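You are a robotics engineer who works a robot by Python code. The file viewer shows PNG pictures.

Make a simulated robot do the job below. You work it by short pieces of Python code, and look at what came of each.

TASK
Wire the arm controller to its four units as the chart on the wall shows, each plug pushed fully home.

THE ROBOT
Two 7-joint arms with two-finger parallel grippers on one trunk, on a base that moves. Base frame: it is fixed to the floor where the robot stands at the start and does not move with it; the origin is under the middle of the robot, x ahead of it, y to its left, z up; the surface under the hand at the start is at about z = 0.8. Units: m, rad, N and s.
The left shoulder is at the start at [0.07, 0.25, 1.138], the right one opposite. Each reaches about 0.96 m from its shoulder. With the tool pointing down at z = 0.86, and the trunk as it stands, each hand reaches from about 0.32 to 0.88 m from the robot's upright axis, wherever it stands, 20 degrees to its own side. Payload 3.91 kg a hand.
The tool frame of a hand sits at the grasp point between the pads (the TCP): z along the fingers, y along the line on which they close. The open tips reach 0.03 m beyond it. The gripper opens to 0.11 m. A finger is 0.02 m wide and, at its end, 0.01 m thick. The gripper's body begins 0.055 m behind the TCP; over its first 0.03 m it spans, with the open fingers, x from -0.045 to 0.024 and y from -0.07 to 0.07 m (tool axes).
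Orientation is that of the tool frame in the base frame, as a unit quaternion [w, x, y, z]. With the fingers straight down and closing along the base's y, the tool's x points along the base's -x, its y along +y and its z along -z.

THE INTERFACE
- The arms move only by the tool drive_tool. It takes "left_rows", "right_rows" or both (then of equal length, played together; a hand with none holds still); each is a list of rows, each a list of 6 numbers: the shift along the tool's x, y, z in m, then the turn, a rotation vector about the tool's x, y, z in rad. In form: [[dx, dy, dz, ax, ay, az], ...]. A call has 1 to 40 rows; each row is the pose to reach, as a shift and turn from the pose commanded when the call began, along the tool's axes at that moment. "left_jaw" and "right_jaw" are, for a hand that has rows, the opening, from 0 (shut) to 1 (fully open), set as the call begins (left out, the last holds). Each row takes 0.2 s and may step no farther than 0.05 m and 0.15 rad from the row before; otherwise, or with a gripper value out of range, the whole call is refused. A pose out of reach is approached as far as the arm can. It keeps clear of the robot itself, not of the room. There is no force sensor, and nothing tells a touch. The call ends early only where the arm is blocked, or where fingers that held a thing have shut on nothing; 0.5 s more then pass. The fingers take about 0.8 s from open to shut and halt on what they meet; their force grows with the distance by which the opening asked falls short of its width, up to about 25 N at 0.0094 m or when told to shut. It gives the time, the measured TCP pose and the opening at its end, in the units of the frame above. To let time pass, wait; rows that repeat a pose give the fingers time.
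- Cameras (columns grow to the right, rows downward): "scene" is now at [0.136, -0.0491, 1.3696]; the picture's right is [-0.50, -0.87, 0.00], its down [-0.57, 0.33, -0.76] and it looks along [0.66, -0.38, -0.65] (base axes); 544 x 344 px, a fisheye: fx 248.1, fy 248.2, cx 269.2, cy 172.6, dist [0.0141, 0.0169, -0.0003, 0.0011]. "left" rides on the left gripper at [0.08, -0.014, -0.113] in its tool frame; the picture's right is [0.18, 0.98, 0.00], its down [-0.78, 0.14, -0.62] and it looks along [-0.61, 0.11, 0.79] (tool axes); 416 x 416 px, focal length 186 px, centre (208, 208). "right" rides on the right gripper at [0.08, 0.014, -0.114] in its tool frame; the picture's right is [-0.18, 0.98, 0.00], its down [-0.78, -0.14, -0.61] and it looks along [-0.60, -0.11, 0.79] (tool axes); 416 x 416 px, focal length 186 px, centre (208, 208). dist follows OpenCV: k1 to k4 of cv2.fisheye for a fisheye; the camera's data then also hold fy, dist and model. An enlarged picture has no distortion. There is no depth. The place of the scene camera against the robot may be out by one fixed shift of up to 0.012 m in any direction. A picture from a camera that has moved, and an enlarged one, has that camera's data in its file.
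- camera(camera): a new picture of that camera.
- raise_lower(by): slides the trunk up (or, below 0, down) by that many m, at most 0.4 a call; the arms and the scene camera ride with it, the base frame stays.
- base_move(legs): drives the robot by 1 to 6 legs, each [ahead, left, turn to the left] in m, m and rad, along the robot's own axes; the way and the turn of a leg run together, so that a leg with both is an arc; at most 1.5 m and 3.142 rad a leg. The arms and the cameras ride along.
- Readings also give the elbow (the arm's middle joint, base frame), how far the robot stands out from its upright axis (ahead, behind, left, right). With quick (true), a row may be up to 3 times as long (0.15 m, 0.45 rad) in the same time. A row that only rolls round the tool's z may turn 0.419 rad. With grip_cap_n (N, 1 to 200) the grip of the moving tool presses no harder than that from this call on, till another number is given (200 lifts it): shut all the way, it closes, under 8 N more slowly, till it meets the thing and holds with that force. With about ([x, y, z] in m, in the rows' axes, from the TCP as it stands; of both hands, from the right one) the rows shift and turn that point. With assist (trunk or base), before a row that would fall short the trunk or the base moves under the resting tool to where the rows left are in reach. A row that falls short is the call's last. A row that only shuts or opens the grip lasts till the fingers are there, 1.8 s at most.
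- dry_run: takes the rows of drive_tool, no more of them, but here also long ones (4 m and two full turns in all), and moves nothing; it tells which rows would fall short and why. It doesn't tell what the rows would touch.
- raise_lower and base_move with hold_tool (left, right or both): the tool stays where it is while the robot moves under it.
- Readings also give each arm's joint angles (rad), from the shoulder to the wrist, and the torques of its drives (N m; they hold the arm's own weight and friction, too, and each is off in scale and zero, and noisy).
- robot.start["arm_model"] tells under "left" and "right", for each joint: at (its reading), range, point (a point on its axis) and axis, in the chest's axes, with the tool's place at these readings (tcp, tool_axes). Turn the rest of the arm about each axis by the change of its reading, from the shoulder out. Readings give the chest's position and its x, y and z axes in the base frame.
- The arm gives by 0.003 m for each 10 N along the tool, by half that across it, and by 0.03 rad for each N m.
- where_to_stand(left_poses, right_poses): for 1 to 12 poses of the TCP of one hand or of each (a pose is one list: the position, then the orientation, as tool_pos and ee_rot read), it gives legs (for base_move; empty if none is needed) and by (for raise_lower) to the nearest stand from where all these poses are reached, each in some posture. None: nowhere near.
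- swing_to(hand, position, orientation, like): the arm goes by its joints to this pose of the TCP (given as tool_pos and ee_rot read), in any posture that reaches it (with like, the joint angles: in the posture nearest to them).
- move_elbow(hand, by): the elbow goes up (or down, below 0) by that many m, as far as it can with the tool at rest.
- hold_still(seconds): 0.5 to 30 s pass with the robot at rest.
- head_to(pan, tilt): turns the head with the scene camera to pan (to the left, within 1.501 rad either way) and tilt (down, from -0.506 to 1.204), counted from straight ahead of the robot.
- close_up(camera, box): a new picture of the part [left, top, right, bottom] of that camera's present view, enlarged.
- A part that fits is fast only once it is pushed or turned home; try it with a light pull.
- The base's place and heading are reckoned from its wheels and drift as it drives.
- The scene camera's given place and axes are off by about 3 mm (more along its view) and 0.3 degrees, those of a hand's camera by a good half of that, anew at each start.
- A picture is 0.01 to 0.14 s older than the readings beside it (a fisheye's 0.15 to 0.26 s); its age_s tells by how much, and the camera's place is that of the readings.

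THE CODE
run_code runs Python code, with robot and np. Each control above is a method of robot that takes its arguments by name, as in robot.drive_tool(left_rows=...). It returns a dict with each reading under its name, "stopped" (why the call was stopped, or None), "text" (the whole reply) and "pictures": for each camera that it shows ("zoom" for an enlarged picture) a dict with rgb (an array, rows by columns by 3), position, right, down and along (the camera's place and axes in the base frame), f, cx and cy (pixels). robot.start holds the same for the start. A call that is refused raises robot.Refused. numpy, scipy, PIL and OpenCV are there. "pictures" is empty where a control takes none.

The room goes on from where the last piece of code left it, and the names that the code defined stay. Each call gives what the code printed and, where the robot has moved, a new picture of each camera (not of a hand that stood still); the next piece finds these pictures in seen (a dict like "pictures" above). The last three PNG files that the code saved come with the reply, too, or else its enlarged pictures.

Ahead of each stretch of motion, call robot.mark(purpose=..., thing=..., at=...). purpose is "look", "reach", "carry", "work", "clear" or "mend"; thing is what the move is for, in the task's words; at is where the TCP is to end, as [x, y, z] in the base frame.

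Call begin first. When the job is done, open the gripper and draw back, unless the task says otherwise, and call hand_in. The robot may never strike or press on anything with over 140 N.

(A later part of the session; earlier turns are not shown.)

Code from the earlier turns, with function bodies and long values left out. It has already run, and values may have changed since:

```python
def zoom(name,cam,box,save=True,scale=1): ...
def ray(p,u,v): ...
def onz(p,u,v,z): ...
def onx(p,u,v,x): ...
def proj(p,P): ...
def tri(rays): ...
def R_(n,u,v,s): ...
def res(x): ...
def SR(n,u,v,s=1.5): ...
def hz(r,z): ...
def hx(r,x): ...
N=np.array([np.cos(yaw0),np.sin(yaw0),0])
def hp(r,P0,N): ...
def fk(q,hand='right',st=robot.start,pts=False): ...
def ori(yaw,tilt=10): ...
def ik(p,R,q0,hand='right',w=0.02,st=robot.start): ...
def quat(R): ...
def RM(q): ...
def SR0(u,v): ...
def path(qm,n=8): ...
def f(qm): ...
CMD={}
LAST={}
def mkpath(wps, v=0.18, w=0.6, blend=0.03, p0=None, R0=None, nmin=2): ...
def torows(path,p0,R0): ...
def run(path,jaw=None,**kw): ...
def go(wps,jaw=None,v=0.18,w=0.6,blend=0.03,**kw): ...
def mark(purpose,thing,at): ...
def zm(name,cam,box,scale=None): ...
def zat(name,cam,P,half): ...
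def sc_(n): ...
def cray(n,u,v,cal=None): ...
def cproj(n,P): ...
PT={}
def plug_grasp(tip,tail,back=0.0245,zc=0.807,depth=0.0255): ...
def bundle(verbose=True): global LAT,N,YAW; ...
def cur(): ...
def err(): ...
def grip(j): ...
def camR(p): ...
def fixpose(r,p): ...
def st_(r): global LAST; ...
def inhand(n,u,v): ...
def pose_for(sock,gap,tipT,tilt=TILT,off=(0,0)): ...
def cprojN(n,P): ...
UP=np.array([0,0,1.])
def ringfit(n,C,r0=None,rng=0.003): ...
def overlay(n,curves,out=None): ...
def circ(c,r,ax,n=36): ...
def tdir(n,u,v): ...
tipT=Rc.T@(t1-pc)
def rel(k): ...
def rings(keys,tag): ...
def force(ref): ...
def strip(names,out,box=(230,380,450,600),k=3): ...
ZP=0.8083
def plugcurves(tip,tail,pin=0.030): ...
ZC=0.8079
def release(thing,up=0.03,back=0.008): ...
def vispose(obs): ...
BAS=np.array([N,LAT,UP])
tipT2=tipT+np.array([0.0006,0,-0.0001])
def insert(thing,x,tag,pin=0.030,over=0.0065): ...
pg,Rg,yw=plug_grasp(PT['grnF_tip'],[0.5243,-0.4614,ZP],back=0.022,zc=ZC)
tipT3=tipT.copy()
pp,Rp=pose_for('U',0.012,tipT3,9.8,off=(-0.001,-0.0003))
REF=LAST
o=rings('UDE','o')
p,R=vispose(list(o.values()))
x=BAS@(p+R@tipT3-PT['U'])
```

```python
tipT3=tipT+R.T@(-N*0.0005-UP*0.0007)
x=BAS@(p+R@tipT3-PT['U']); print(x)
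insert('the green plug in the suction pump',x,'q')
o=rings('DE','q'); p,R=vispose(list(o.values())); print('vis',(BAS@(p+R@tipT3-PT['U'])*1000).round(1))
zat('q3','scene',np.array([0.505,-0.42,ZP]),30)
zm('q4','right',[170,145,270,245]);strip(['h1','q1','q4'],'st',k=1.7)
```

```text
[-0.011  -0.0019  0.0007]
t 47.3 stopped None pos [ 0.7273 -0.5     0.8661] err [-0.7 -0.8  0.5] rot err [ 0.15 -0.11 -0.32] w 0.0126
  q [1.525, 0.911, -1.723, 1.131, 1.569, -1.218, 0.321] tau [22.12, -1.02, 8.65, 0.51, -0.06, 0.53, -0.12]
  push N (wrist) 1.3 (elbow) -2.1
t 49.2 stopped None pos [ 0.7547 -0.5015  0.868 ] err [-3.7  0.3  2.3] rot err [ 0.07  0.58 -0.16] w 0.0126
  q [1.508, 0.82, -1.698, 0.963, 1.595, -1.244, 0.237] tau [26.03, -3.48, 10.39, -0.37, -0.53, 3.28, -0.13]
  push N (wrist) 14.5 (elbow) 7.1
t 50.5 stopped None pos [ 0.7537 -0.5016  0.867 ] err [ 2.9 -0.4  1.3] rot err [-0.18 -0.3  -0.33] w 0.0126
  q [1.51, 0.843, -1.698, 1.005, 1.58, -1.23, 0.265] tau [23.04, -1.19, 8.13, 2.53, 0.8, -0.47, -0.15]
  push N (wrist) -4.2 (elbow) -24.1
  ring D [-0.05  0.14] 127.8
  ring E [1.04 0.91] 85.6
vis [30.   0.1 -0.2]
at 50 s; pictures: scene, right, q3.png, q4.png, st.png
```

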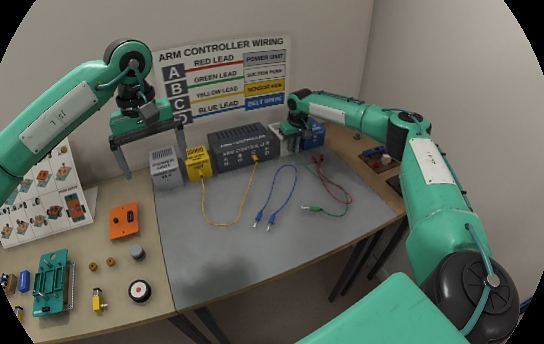

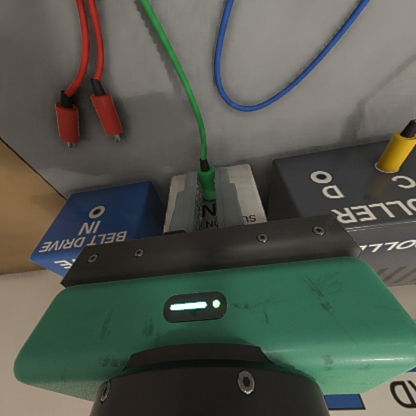

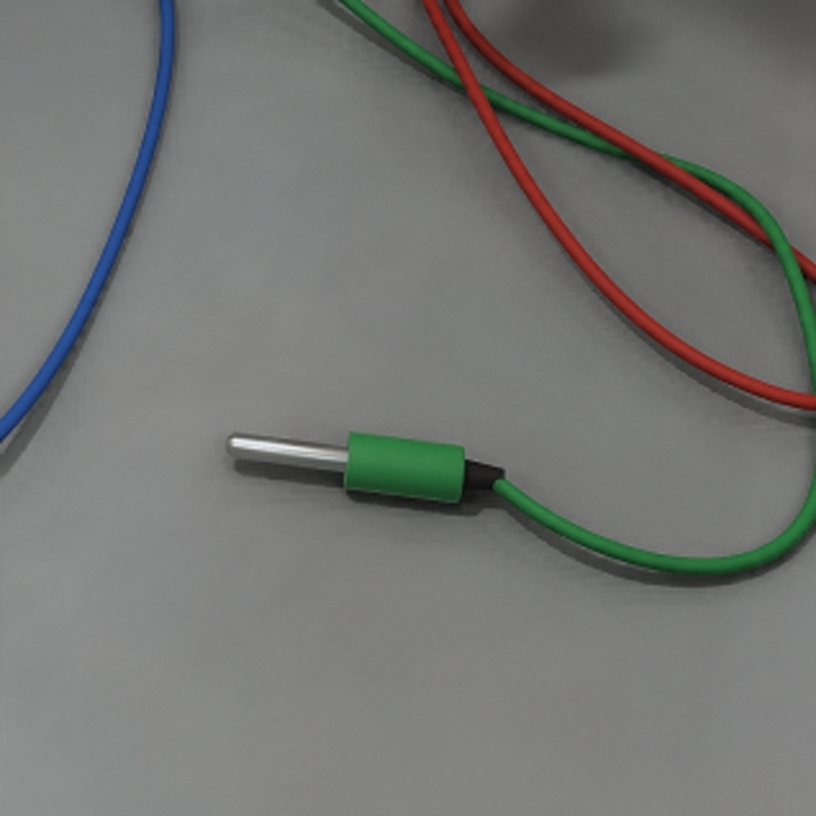

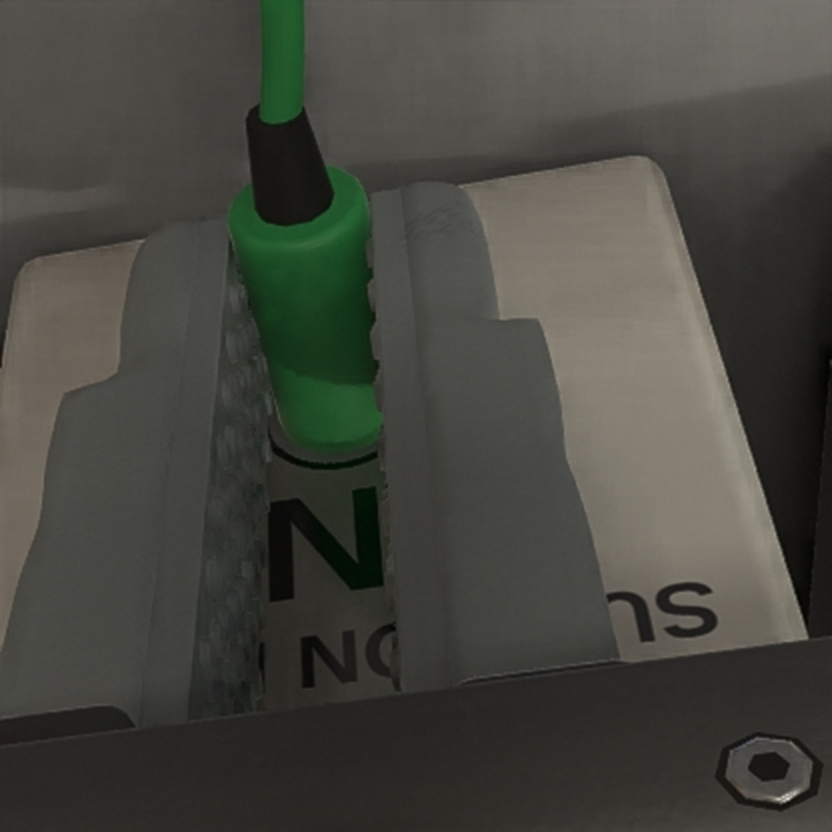

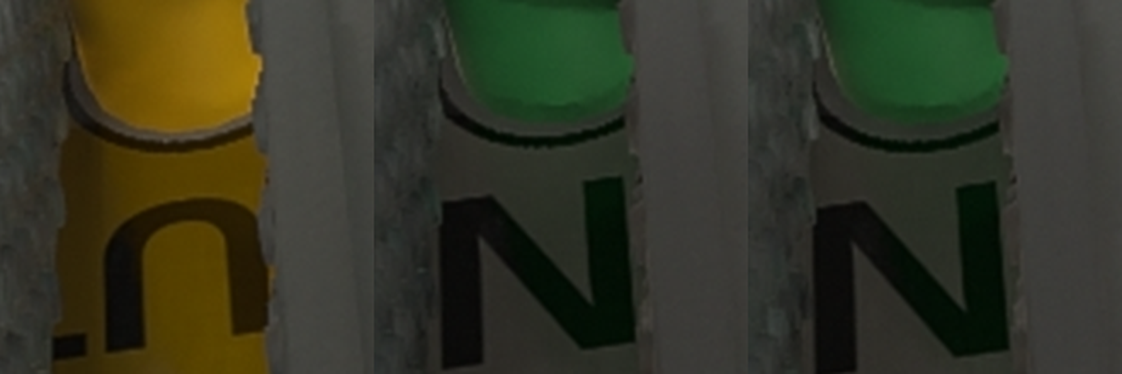

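```python
mark('work','press the green plug home in the suction pump',CMD['p']+N*0.002)
r=go([(CMD['p']+N*0.0105,CMD['R'])],v=0.02); F=force(REF)
zm('q5','right',[170,145,270,245]);strip(['h1','q1','q4','q5'],'st',box=(250,400,410,520),k=2.5)
```

```text
t 51.7 stopped None pos [ 0.7543 -0.5015  0.8674] err [-7.   0.6  1.8] rot err [ 0.16  1.31 -0.15] w 0.0126
  q [1.503, 0.806, -1.689, 0.937, 1.6, -1.262, 0.222] tau [28.94, -3.49, 11.82, -1.55, -0.96, 4.76, -0.12]
  push N (wrist) 21.7 (elbow) 21.7
at 52 s; pictures: scene, q5.png, st.png
```

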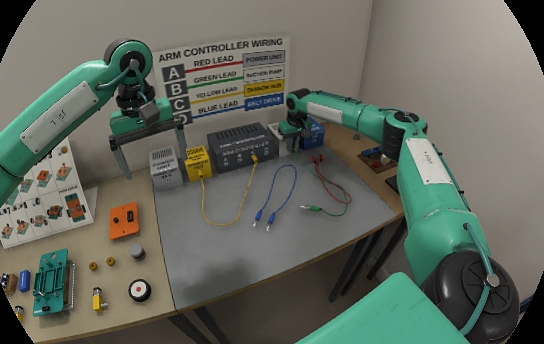

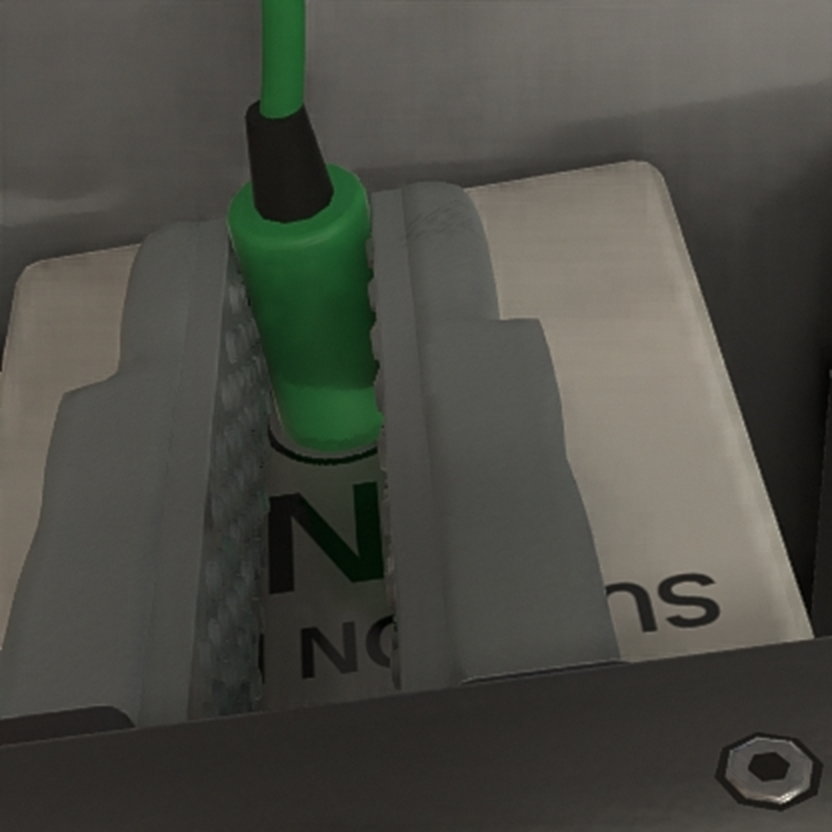

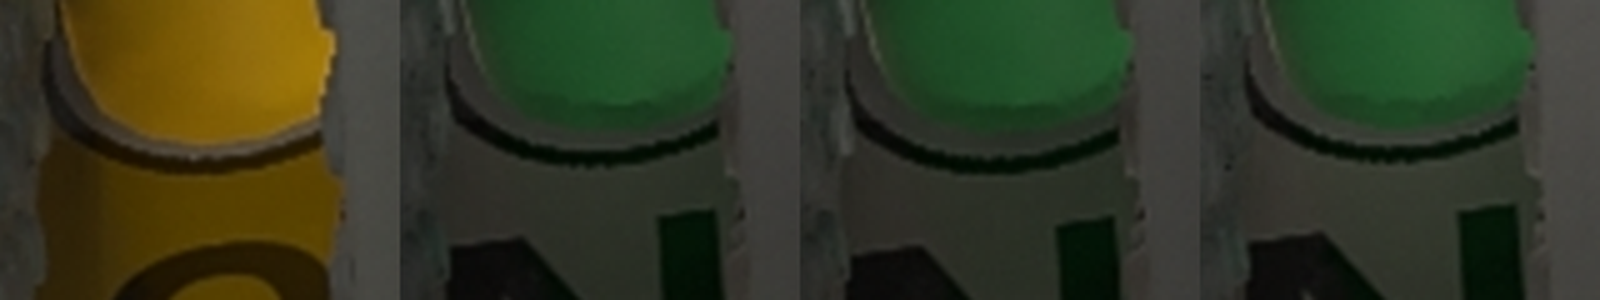

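```python
tipN,tailN=hz(cray('q3',227,444),ZP),hz(cray('q3',502,478),ZP)+[0.0005,-0.0005,0]
pg,Rg,yw=plug_grasp(tipN,tailN,back=0.022,zc=ZC); print(tipN,tailN,np.linalg.norm(tipN-tailN),pg,yw)
mark('clear','green plug in the suction pump',CMD['p']+UP*0.04-N*0.02)
r=go([(CMD['p']-N*0.008,CMD['R'])],v=0.03); force(REF)
r=grip(0.034)
zm('q6','right',[170,145,270,245])
mark('reach','green lead, second plug',pg)
r=go([(CMD['p']+UP*0.04-N*0.012,CMD['R']),(pg+UP*0.05,Rg),(pg,Rg)],v=0.16,w=0.65,blend=0.02)
zm('t1','right',[160,130,270,240])
```

```text
[ 0.5221 -0.3833  0.8083] [ 0.4806 -0.4362  0.8083] 0.06722696903328451 [ 0.4914 -0.4224  0.833 ] 51.83507218806296
t 52.4 stopped None pos [ 0.7559 -0.5014  0.8665] err [ 2.5 -0.1  0.8] rot err [ 0.05  0.36 -0.17] w 0.0126
  q [1.504, 0.831, -1.689, 0.979, 1.585, -1.246, 0.246] tau [24.25, -1.7, 9.08, 0.93, 0.03, 1.52, -0.06]
  push N (wrist) 5.8 (elbow) -7.6
t 53.1 stopped None pos [ 0.7544 -0.5003  0.8668] err [1.  1.1 1.2] rot err [-0.22  0.03 -0.27] w 0.0338
  q [1.504, 0.834, -1.689, 0.993, 1.578, -1.239, 0.257] tau [24.35, 1.41, 8.34, -0.16, -0.12, 0.32, -0.1]
t 56.3 stopped None pos [ 0.4924 -0.42    0.8339] err [0.9 2.4 0.8] rot err [ 0.01  0.15 -0.01] w 0.0338
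  q [1.497, 1.37, -1.808, 1.977, 1.484, -1.126, -0.297] tau [12.0, 1.54, 9.28, 1.89, 0.04, 0.17, -0.09]
at 56 s; pictures: scene, right, q6.png, t1.png
```

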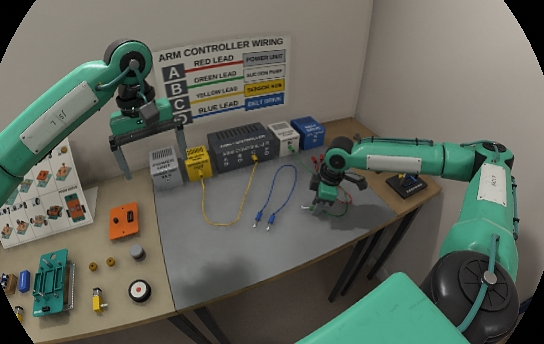

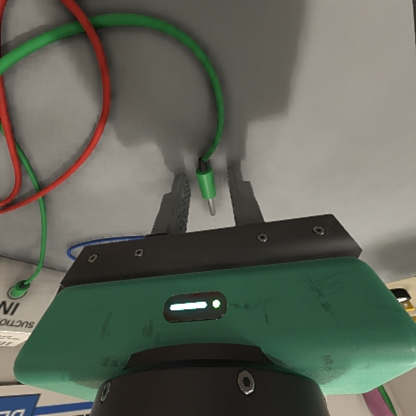

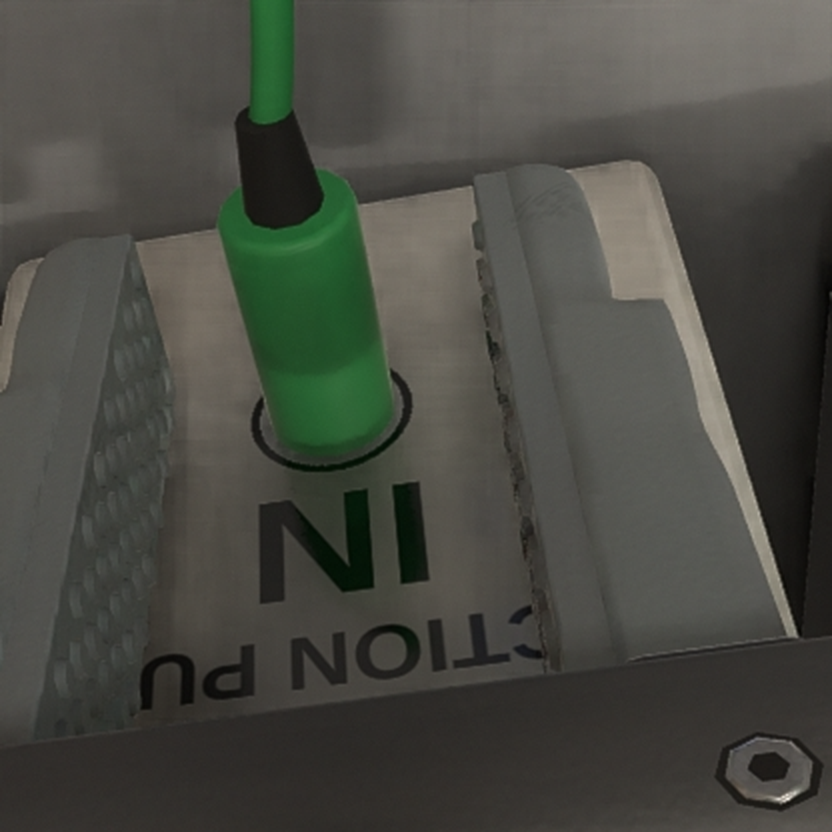

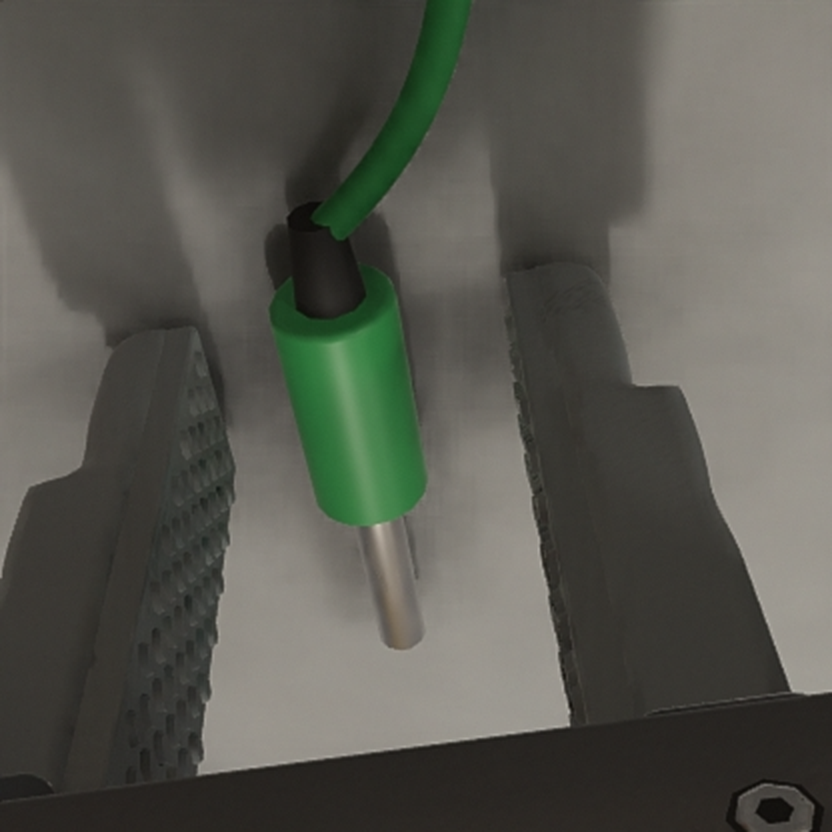

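```python
r=grip(0)
zm('t2','right',[170,145,270,245])
tipT4=tipT+np.array([0.0007,0,0.0])
pp,Rp=pose_for('B',0.012,tipT4,9.8,off=(-0.0005,-0.0003))
mark('carry','green lead to socket B',pp)
r=go([(CMD['p']+[0.005,0.003,0.045],CMD['R']),(pp-N*0.025+[0,0,0.016],Rp),(pp,Rp)],v=0.12,w=0.65,blend=0.015)
REF=LAST
o=rings('ADB','t'); p,R=vispose(list(o.values())); x=BAS@(p+R@tipT4-PT['B']); print('vis',(x*1000).round(1))
zm('t3','right',[170,145,270,245]); zm('t4','scene',[215,115,365,240]); strip(['d1','t2','t3'],'st',box=(200,80,450,700),k=1.5)
```

```text
t 56.8 stopped None pos [ 0.4923 -0.4203  0.8335] err [0.9 2.1 0.5] rot err [ 0.08  0.23 -0.  ] w 0.0126
  q [1.496, 1.37, -1.808, 1.976, 1.485, -1.126, -0.298] tau [12.83, 0.84, 9.47, 1.85, -0.06, 0.17, -0.01]
t 60.5 stopped None pos [ 0.7296 -0.2973  0.8664] err [ 0.8  1.7 -0.2] rot err [-0.08  0.16 -0.08] w 0.0126
  q [1.545, 0.703, -1.733, 1.339, 1.473, -1.265, 0.749] tau [25.39, -0.86, 10.38, 0.16, -0.09, 0.18, -0.09]
  ring A [ 0.42 -0.64] 115.9
  ring D [ 0.17 -0.62] 109.0
  ring B [ 0.2  -0.58] 42.6
vis [-11.2   0.8  -0.2]
at 60 s; pictures: scene, right, t3.png, t4.png, st.png
```

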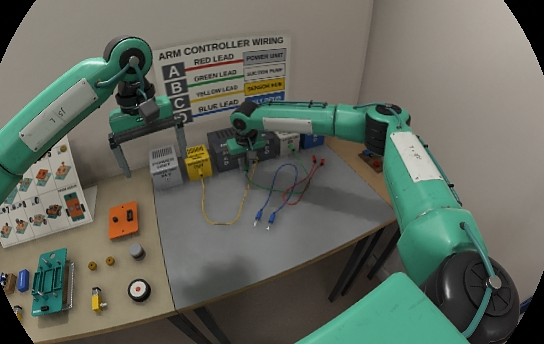

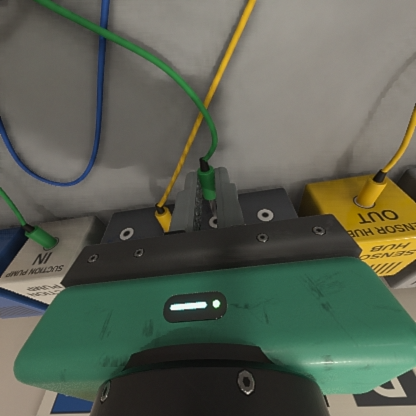

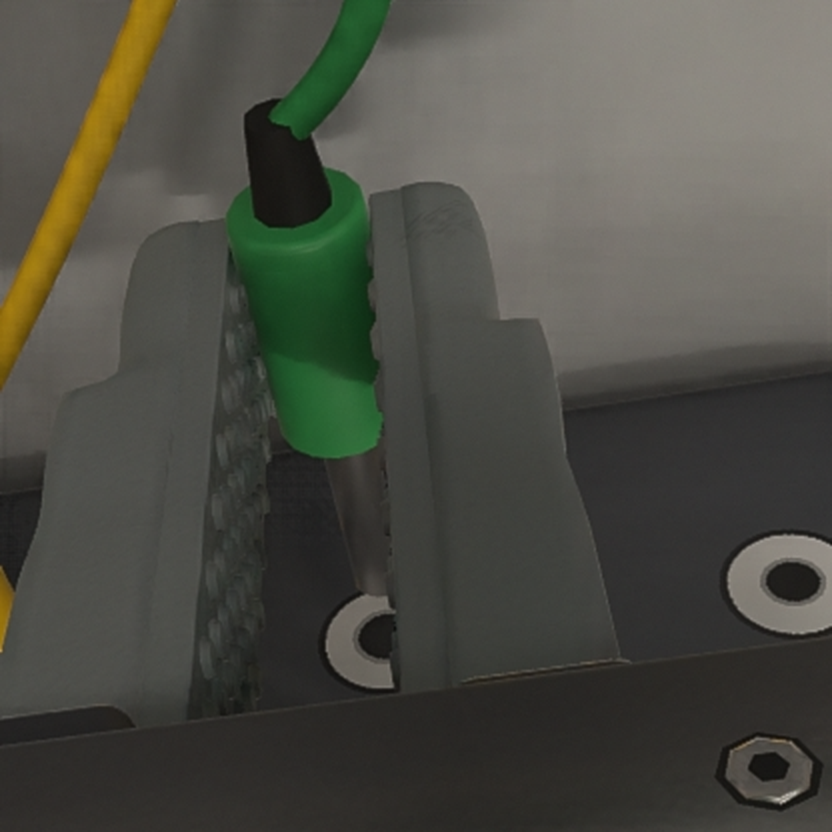

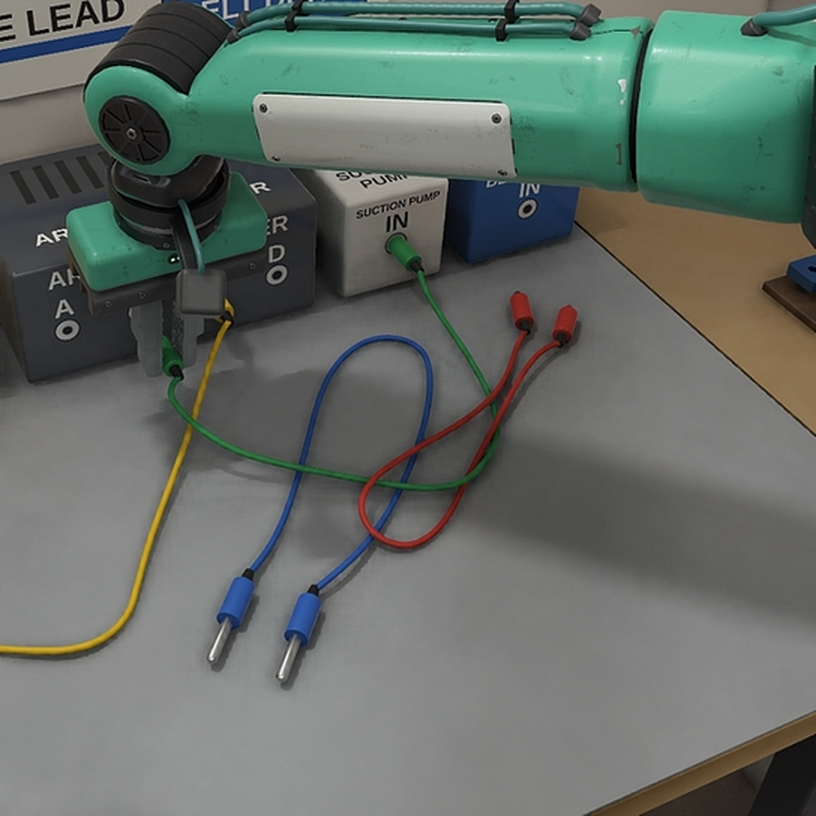

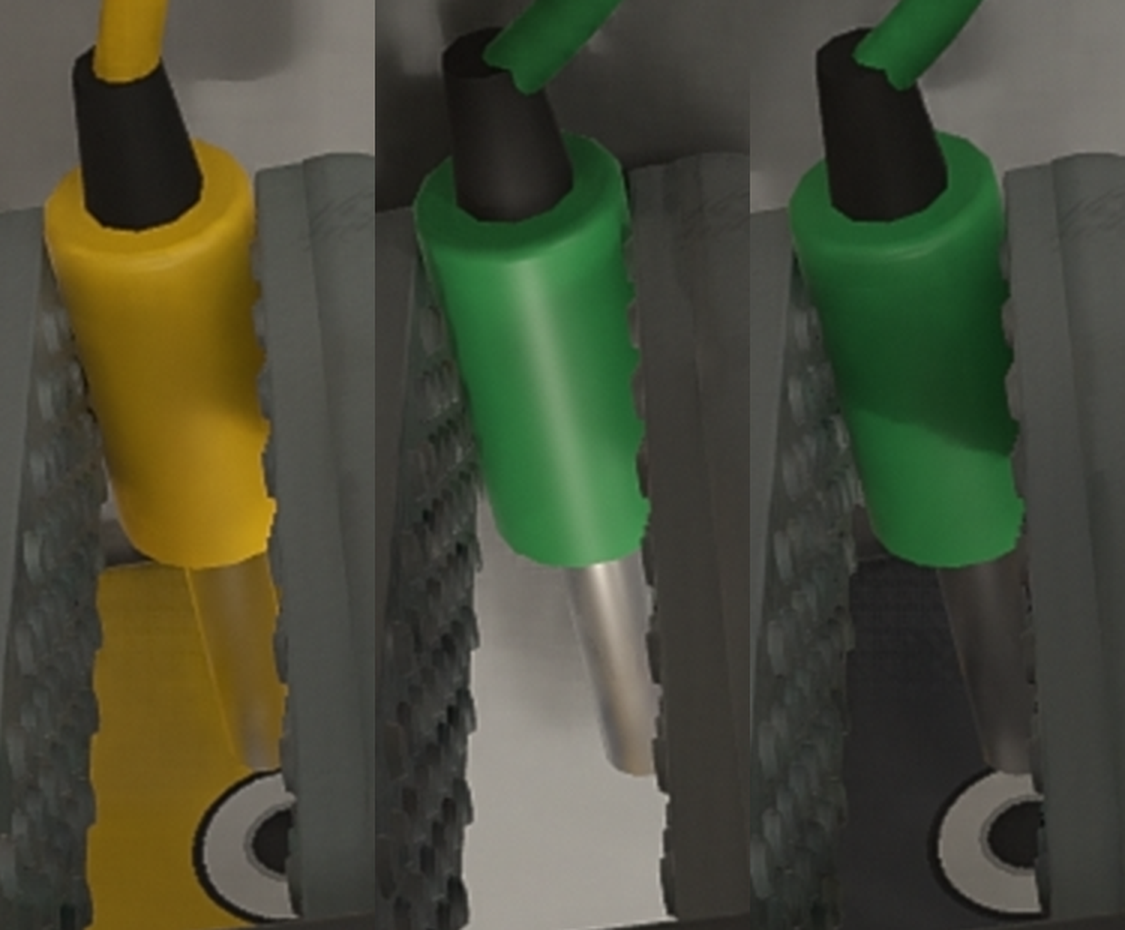

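```python
tipT4=tipT4+R.T@(UP*0.0007)
x=BAS@(p+R@tipT4-PT['B']); print(x)
insert('the green plug in socket B',x,'u',over=0.007)
o=rings('AD','u'); p,R=vispose(list(o.values())); print('vis',(BAS@(p+R@tipT4-PT['B'])*1000).round(1))
zat('u3','scene',np.array([0.66,-0.56,ZP]),30)
zm('u4','right',[170,145,270,245]);strip(['h1','u1','u4'],'st',box=(250,400,410,520),k=2.5)
```

```text
[-0.0112  0.0008  0.0005]
t 61.8 stopped None pos [ 0.747  -0.3011  0.8652] err [ 1.1  0.1 -0.9] rot err [-0.01  0.37 -0.04] w 0.0126
  q [1.536, 0.668, -1.721, 1.257, 1.489, -1.269, 0.7] tau [26.68, 0.96, 10.13, -0.09, -0.58, 0.41, -0.11]
  push N (wrist) 2.3 (elbow) 1.0
t 63.7 stopped None pos [ 0.7714 -0.3022  0.8665] err [-5.3  1.7  0.4] rot err [0.08 1.12 0.07] w 0.0126
  q [1.518, 0.6, -1.698, 1.108, 1.513, -1.285, 0.611] tau [31.86, 1.8, 11.73, -4.1, -2.27, 3.19, -0.1]
  push N (wrist) 17.6 (elbow) 19.7
t 64.8 stopped None pos [ 0.7714 -0.3016  0.8666] err [2.8 1.6 0.5] rot err [0.15 0.19 0.14] w 0.0126
  q [1.522, 0.62, -1.696, 1.147, 1.496, -1.271, 0.634] tau [28.19, 1.42, 9.42, 1.19, 0.16, -0.51, -0.06]
  push N (wrist) -3.4 (elbow) -4.6
  ring A [0.78 0.8 ] 122.3
  ring D [0.62 0.96] 105.8
vis [30.6 -0.  -0.7]
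at 65 s; pictures: scene, right, u3.png, u4.png, st.png
```

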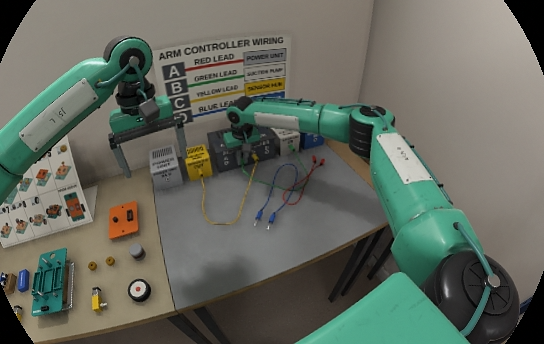

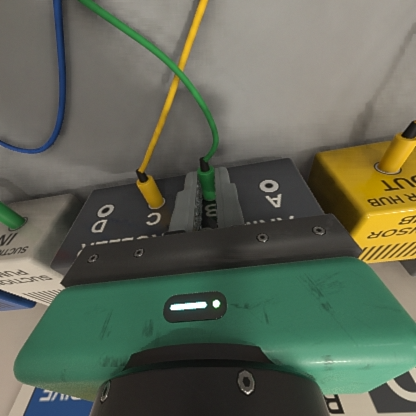

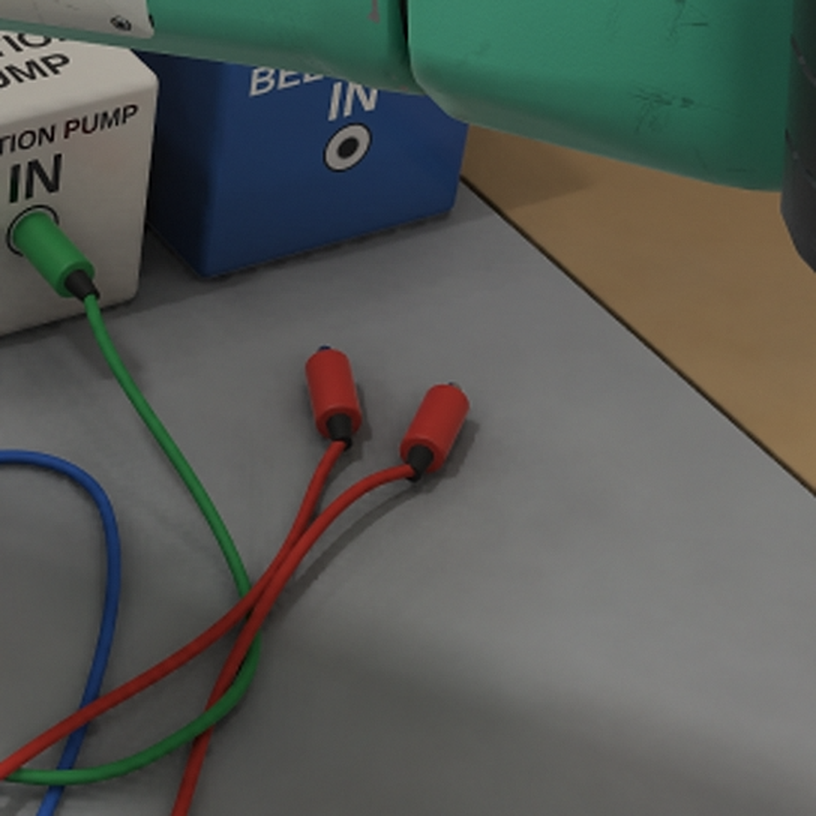

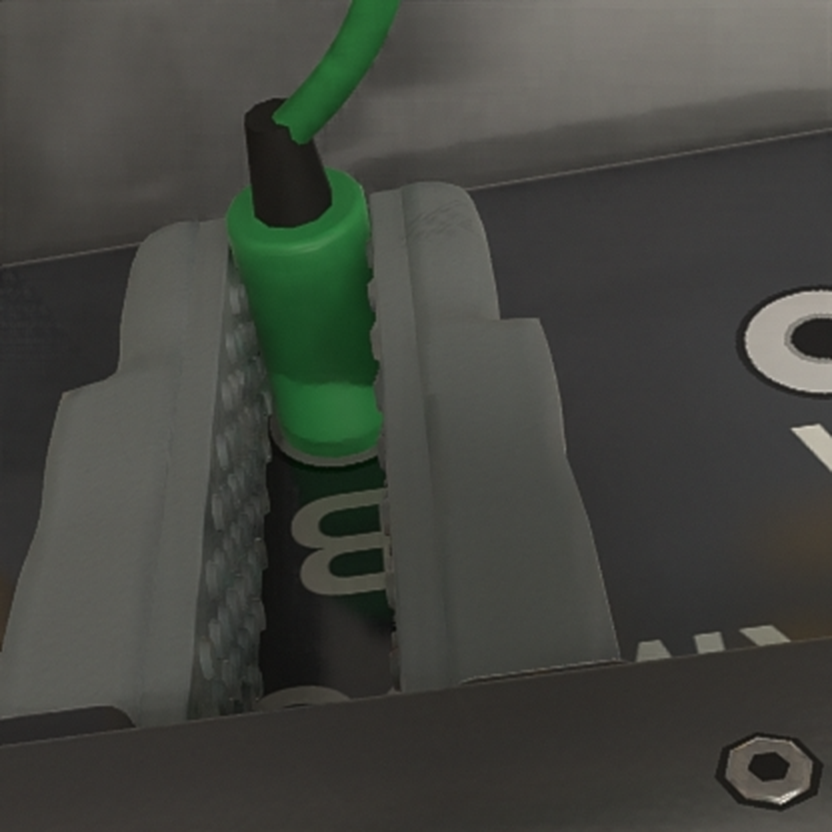

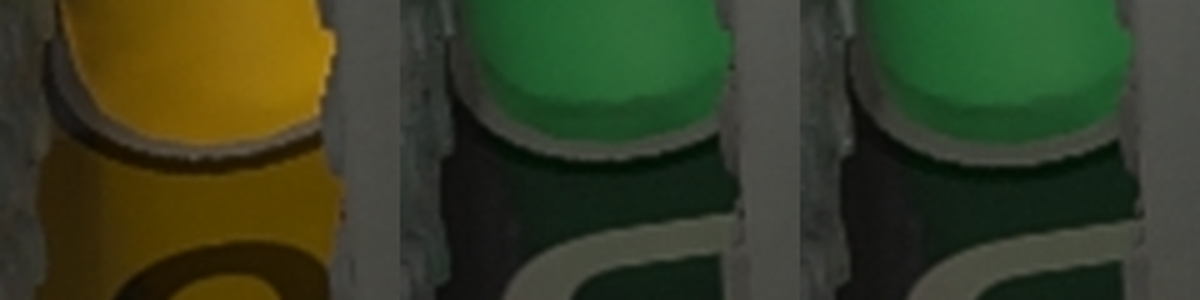

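```python
tr=[(410,675),(418,620),(402,520),(385,410),(368,310),(345,220),(315,150),(280,108),(230,82),(185,92),(163,130),(165,210),(185,290),(215,370),(260,455),(305,545),(330,625),(326,692)]
Ptr=np.array([hz(cray('r1',*a),0.805) for a in tr]); print('red length',np.linalg.norm(np.diff(Ptr,axis=0),axis=1).sum())
tipL,tailL=hz(cray('u3',323,350),ZP),hz(cray('u3',342,440),ZP)
tipR,tailR=hz(cray('u3',454,386),ZP),hz(cray('u3',416,472),ZP)
pg,Rg,yw=plug_grasp(tipL,tailL,back=0.022,zc=ZC); print(tipL,tailL,np.linalg.norm(tipL-tailL),pg,yw,tipR,tailR)
mark('clear','green plug in socket B',CMD['p']+UP*0.04-N*0.012)
r=grip(0.032)
mark('reach','red lead, first plug',pg)
r=go([(CMD['p']+UP*0.045-N*0.012,CMD['R']),(pg+UP*0.065,Rg),(pg+UP*0.02+[-0.0005,-0.001,0],Rg)],v=0.16,w=0.65,blend=0.02)
zm('v1','right',[150,120,270,240])
```

```text
red length 0.5007313598730185
[ 0.7128 -0.5747  0.8083] [ 0.6737 -0.5519  0.8083] 0.045260063763157145 [ 0.6889 -0.5607  0.833 ] -30.26080744417018 [ 0.6783 -0.5985  0.8083] [ 0.6508 -0.5616  0.8083]
t 65.6 stopped None pos [ 0.7709 -0.3019  0.8669] err [2.3 1.3 0.8] rot err [0.24 0.19 0.14] w 0.0318
  q [1.522, 0.621, -1.696, 1.15, 1.496, -1.271, 0.635] tau [26.37, 0.45, 9.32, 0.73, -0.2, 0.2, -0.04]
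t 68.9 stopped None pos [ 0.6891 -0.5607  0.8543] err [0.7 1.  1.3] rot err [0.19 0.33 0.03] w 0.0318
  q [1.51, 1.021, -1.723, 1.178, 1.506, -1.236, 0.712] tau [21.7, 1.21, 9.22, 0.46, -0.13, 0.16, -0.05]
at 69 s; pictures: scene, right, v1.png
```

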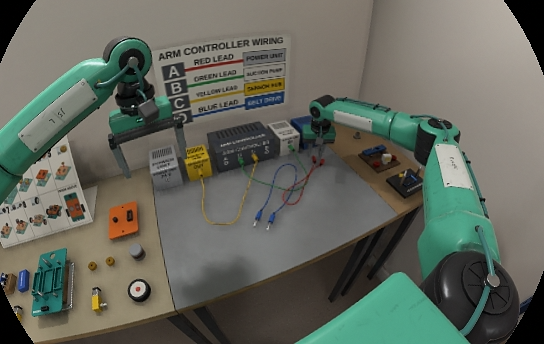

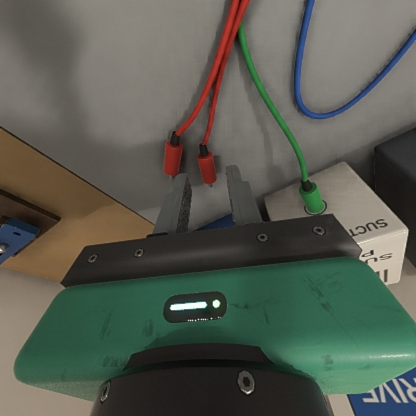

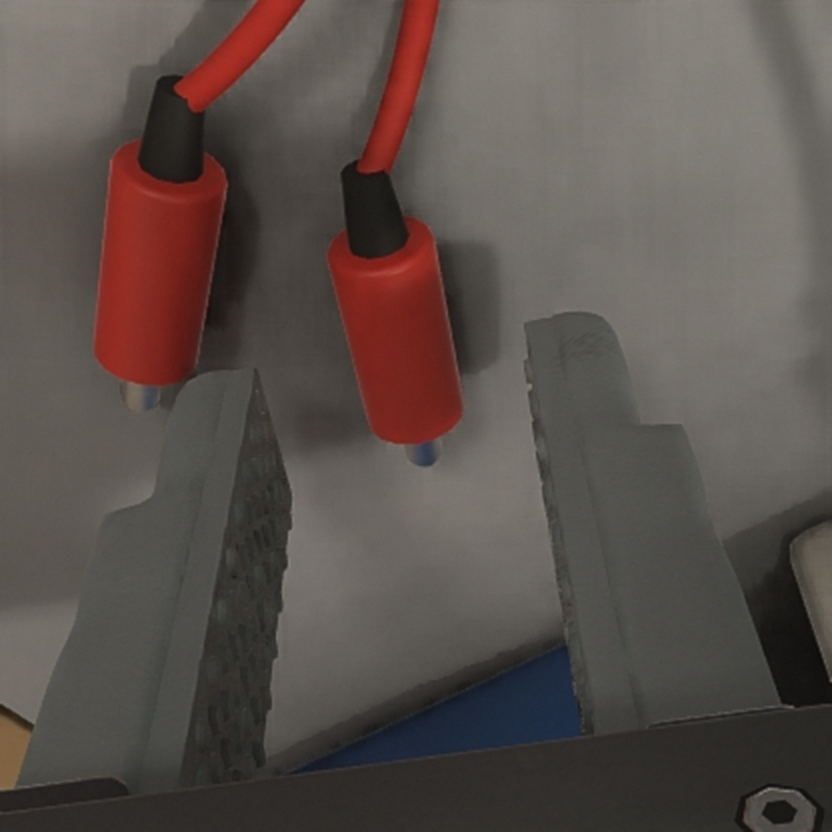

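```python
tipL,tailL=hz(cray('v1',424,463),ZP),hz(cray('v1',364,170),ZP)
tipR,tailR=hz(cray('v1',140,407),ZP),hz(cray('v1',179,89),ZP)
pg,Rg,yw=plug_grasp(tipL,tailL,back=0.022,zc=ZC); print(tipL,tailL,np.linalg.norm(tipL-tailL),pg,yw,tipR,tailR,np.linalg.norm(tipR-tailR))
e=err(); e[2]=0
r=go([(pg-e,Rg)],v=0.06)
zm('v2','right',[170,145,270,245]); zat('v3','scene',pg-UP*0.025,30)
```

```text
[ 0.7132 -0.5754  0.8083] [ 0.6722 -0.5509  0.8083] 0.04776137227949678 [ 0.6873 -0.5599  0.833 ] -30.80235637549335 [ 0.6783 -0.5987  0.8083] [ 0.6506 -0.5603  0.8083] 0.04740971622785922
t 69.9 stopped None pos [ 0.6868 -0.561   0.8345] err [ 0.2 -0.   1.5] rot err [ 0.13 -0.1   0.03] w 0.0318
  q [1.475, 1.021, -1.723, 1.183, 1.491, -1.197, 0.735] tau [21.44, 2.08, 8.75, 0.26, -0.24, 0.2, -0.05]
at 70 s; pictures: scene, right, v2.png, v3.png
```

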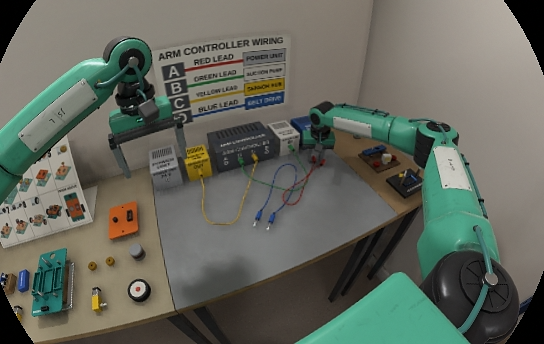

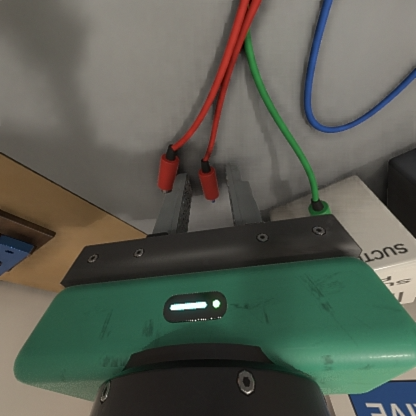

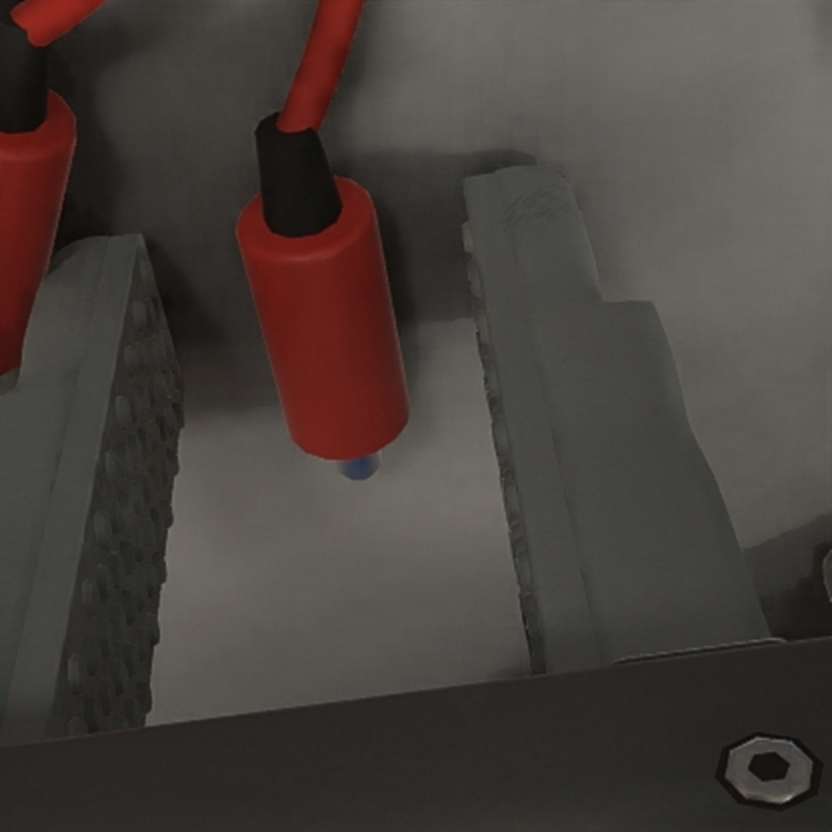

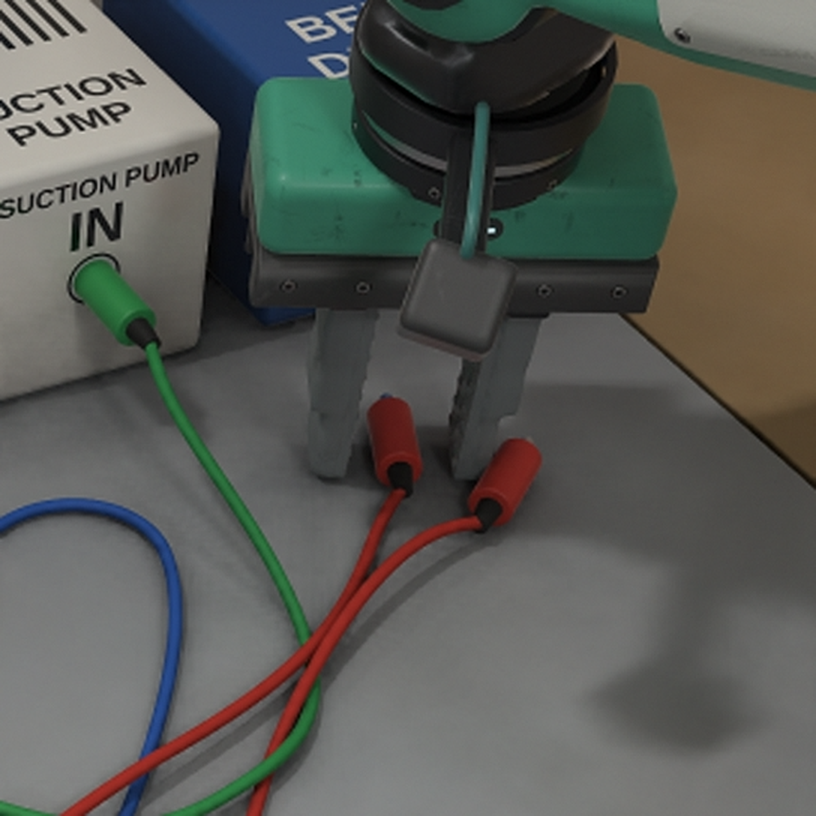

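```python
r=grip(0)
axT=ori(0,9.8).T@np.array([1.,0,0])
tipT5=tipT-axT*0.020
pp,Rp=pose_for('A',0.022,tipT5,9.8,off=(-0.0005,-0.0003))
mark('carry','red lead to socket A',pp)
r=go([(CMD['p']+[0,0.008,0.06],CMD['R']),(pp-N*0.025+[0,-0.005,0.026],Rp),(pp,Rp)],v=0.13,w=0.65,blend=0.015)
REF=LAST
o=rings('ADP','w'); p,R=vispose(list(o.values())); x=BAS@(p+R@tipT5-PT['A']); print('vis',(x*1000).round(1))
zm('w1','right',[170,145,270,245]); zm('w2','scene',[200,115,350,240]); strip(['d1','v2','w1'],'st',box=(200,80,450,700),k=1.5)
```

```text
t 70.6 stopped None pos [ 0.6881 -0.5611  0.8333] err [ 1.5 -0.2  0.3] rot err [0.1  0.01 0.02] w 0.0125
  q [1.475, 1.019, -1.723, 1.178, 1.494, -1.197, 0.731] tau [21.52, 1.53, 9.48, -0.04, -0.12, 0.16, -0.14]
t 74.5 stopped None pos [ 0.7441 -0.2481  0.8666] err [ 1.5 -0.2  0.1] rot err [ 0.13  0.28 -0.04] w 0.0125
  q [1.543, 0.6, -1.726, 1.286, 1.475, -1.278, 0.799] tau [25.8, -0.37, 9.6, 0.01, -0.27, 0.3, -0.16]
  ring A [-0.27 -0.48] 50.7
  ring D [ 0.84 -0.3 ] 113.2
  ring P [-0.65  2.77] 0.7
vis [-20.8  -1.   -0.8]
at 75 s; pictures: scene, right, w1.png, w2.png, st.png
```

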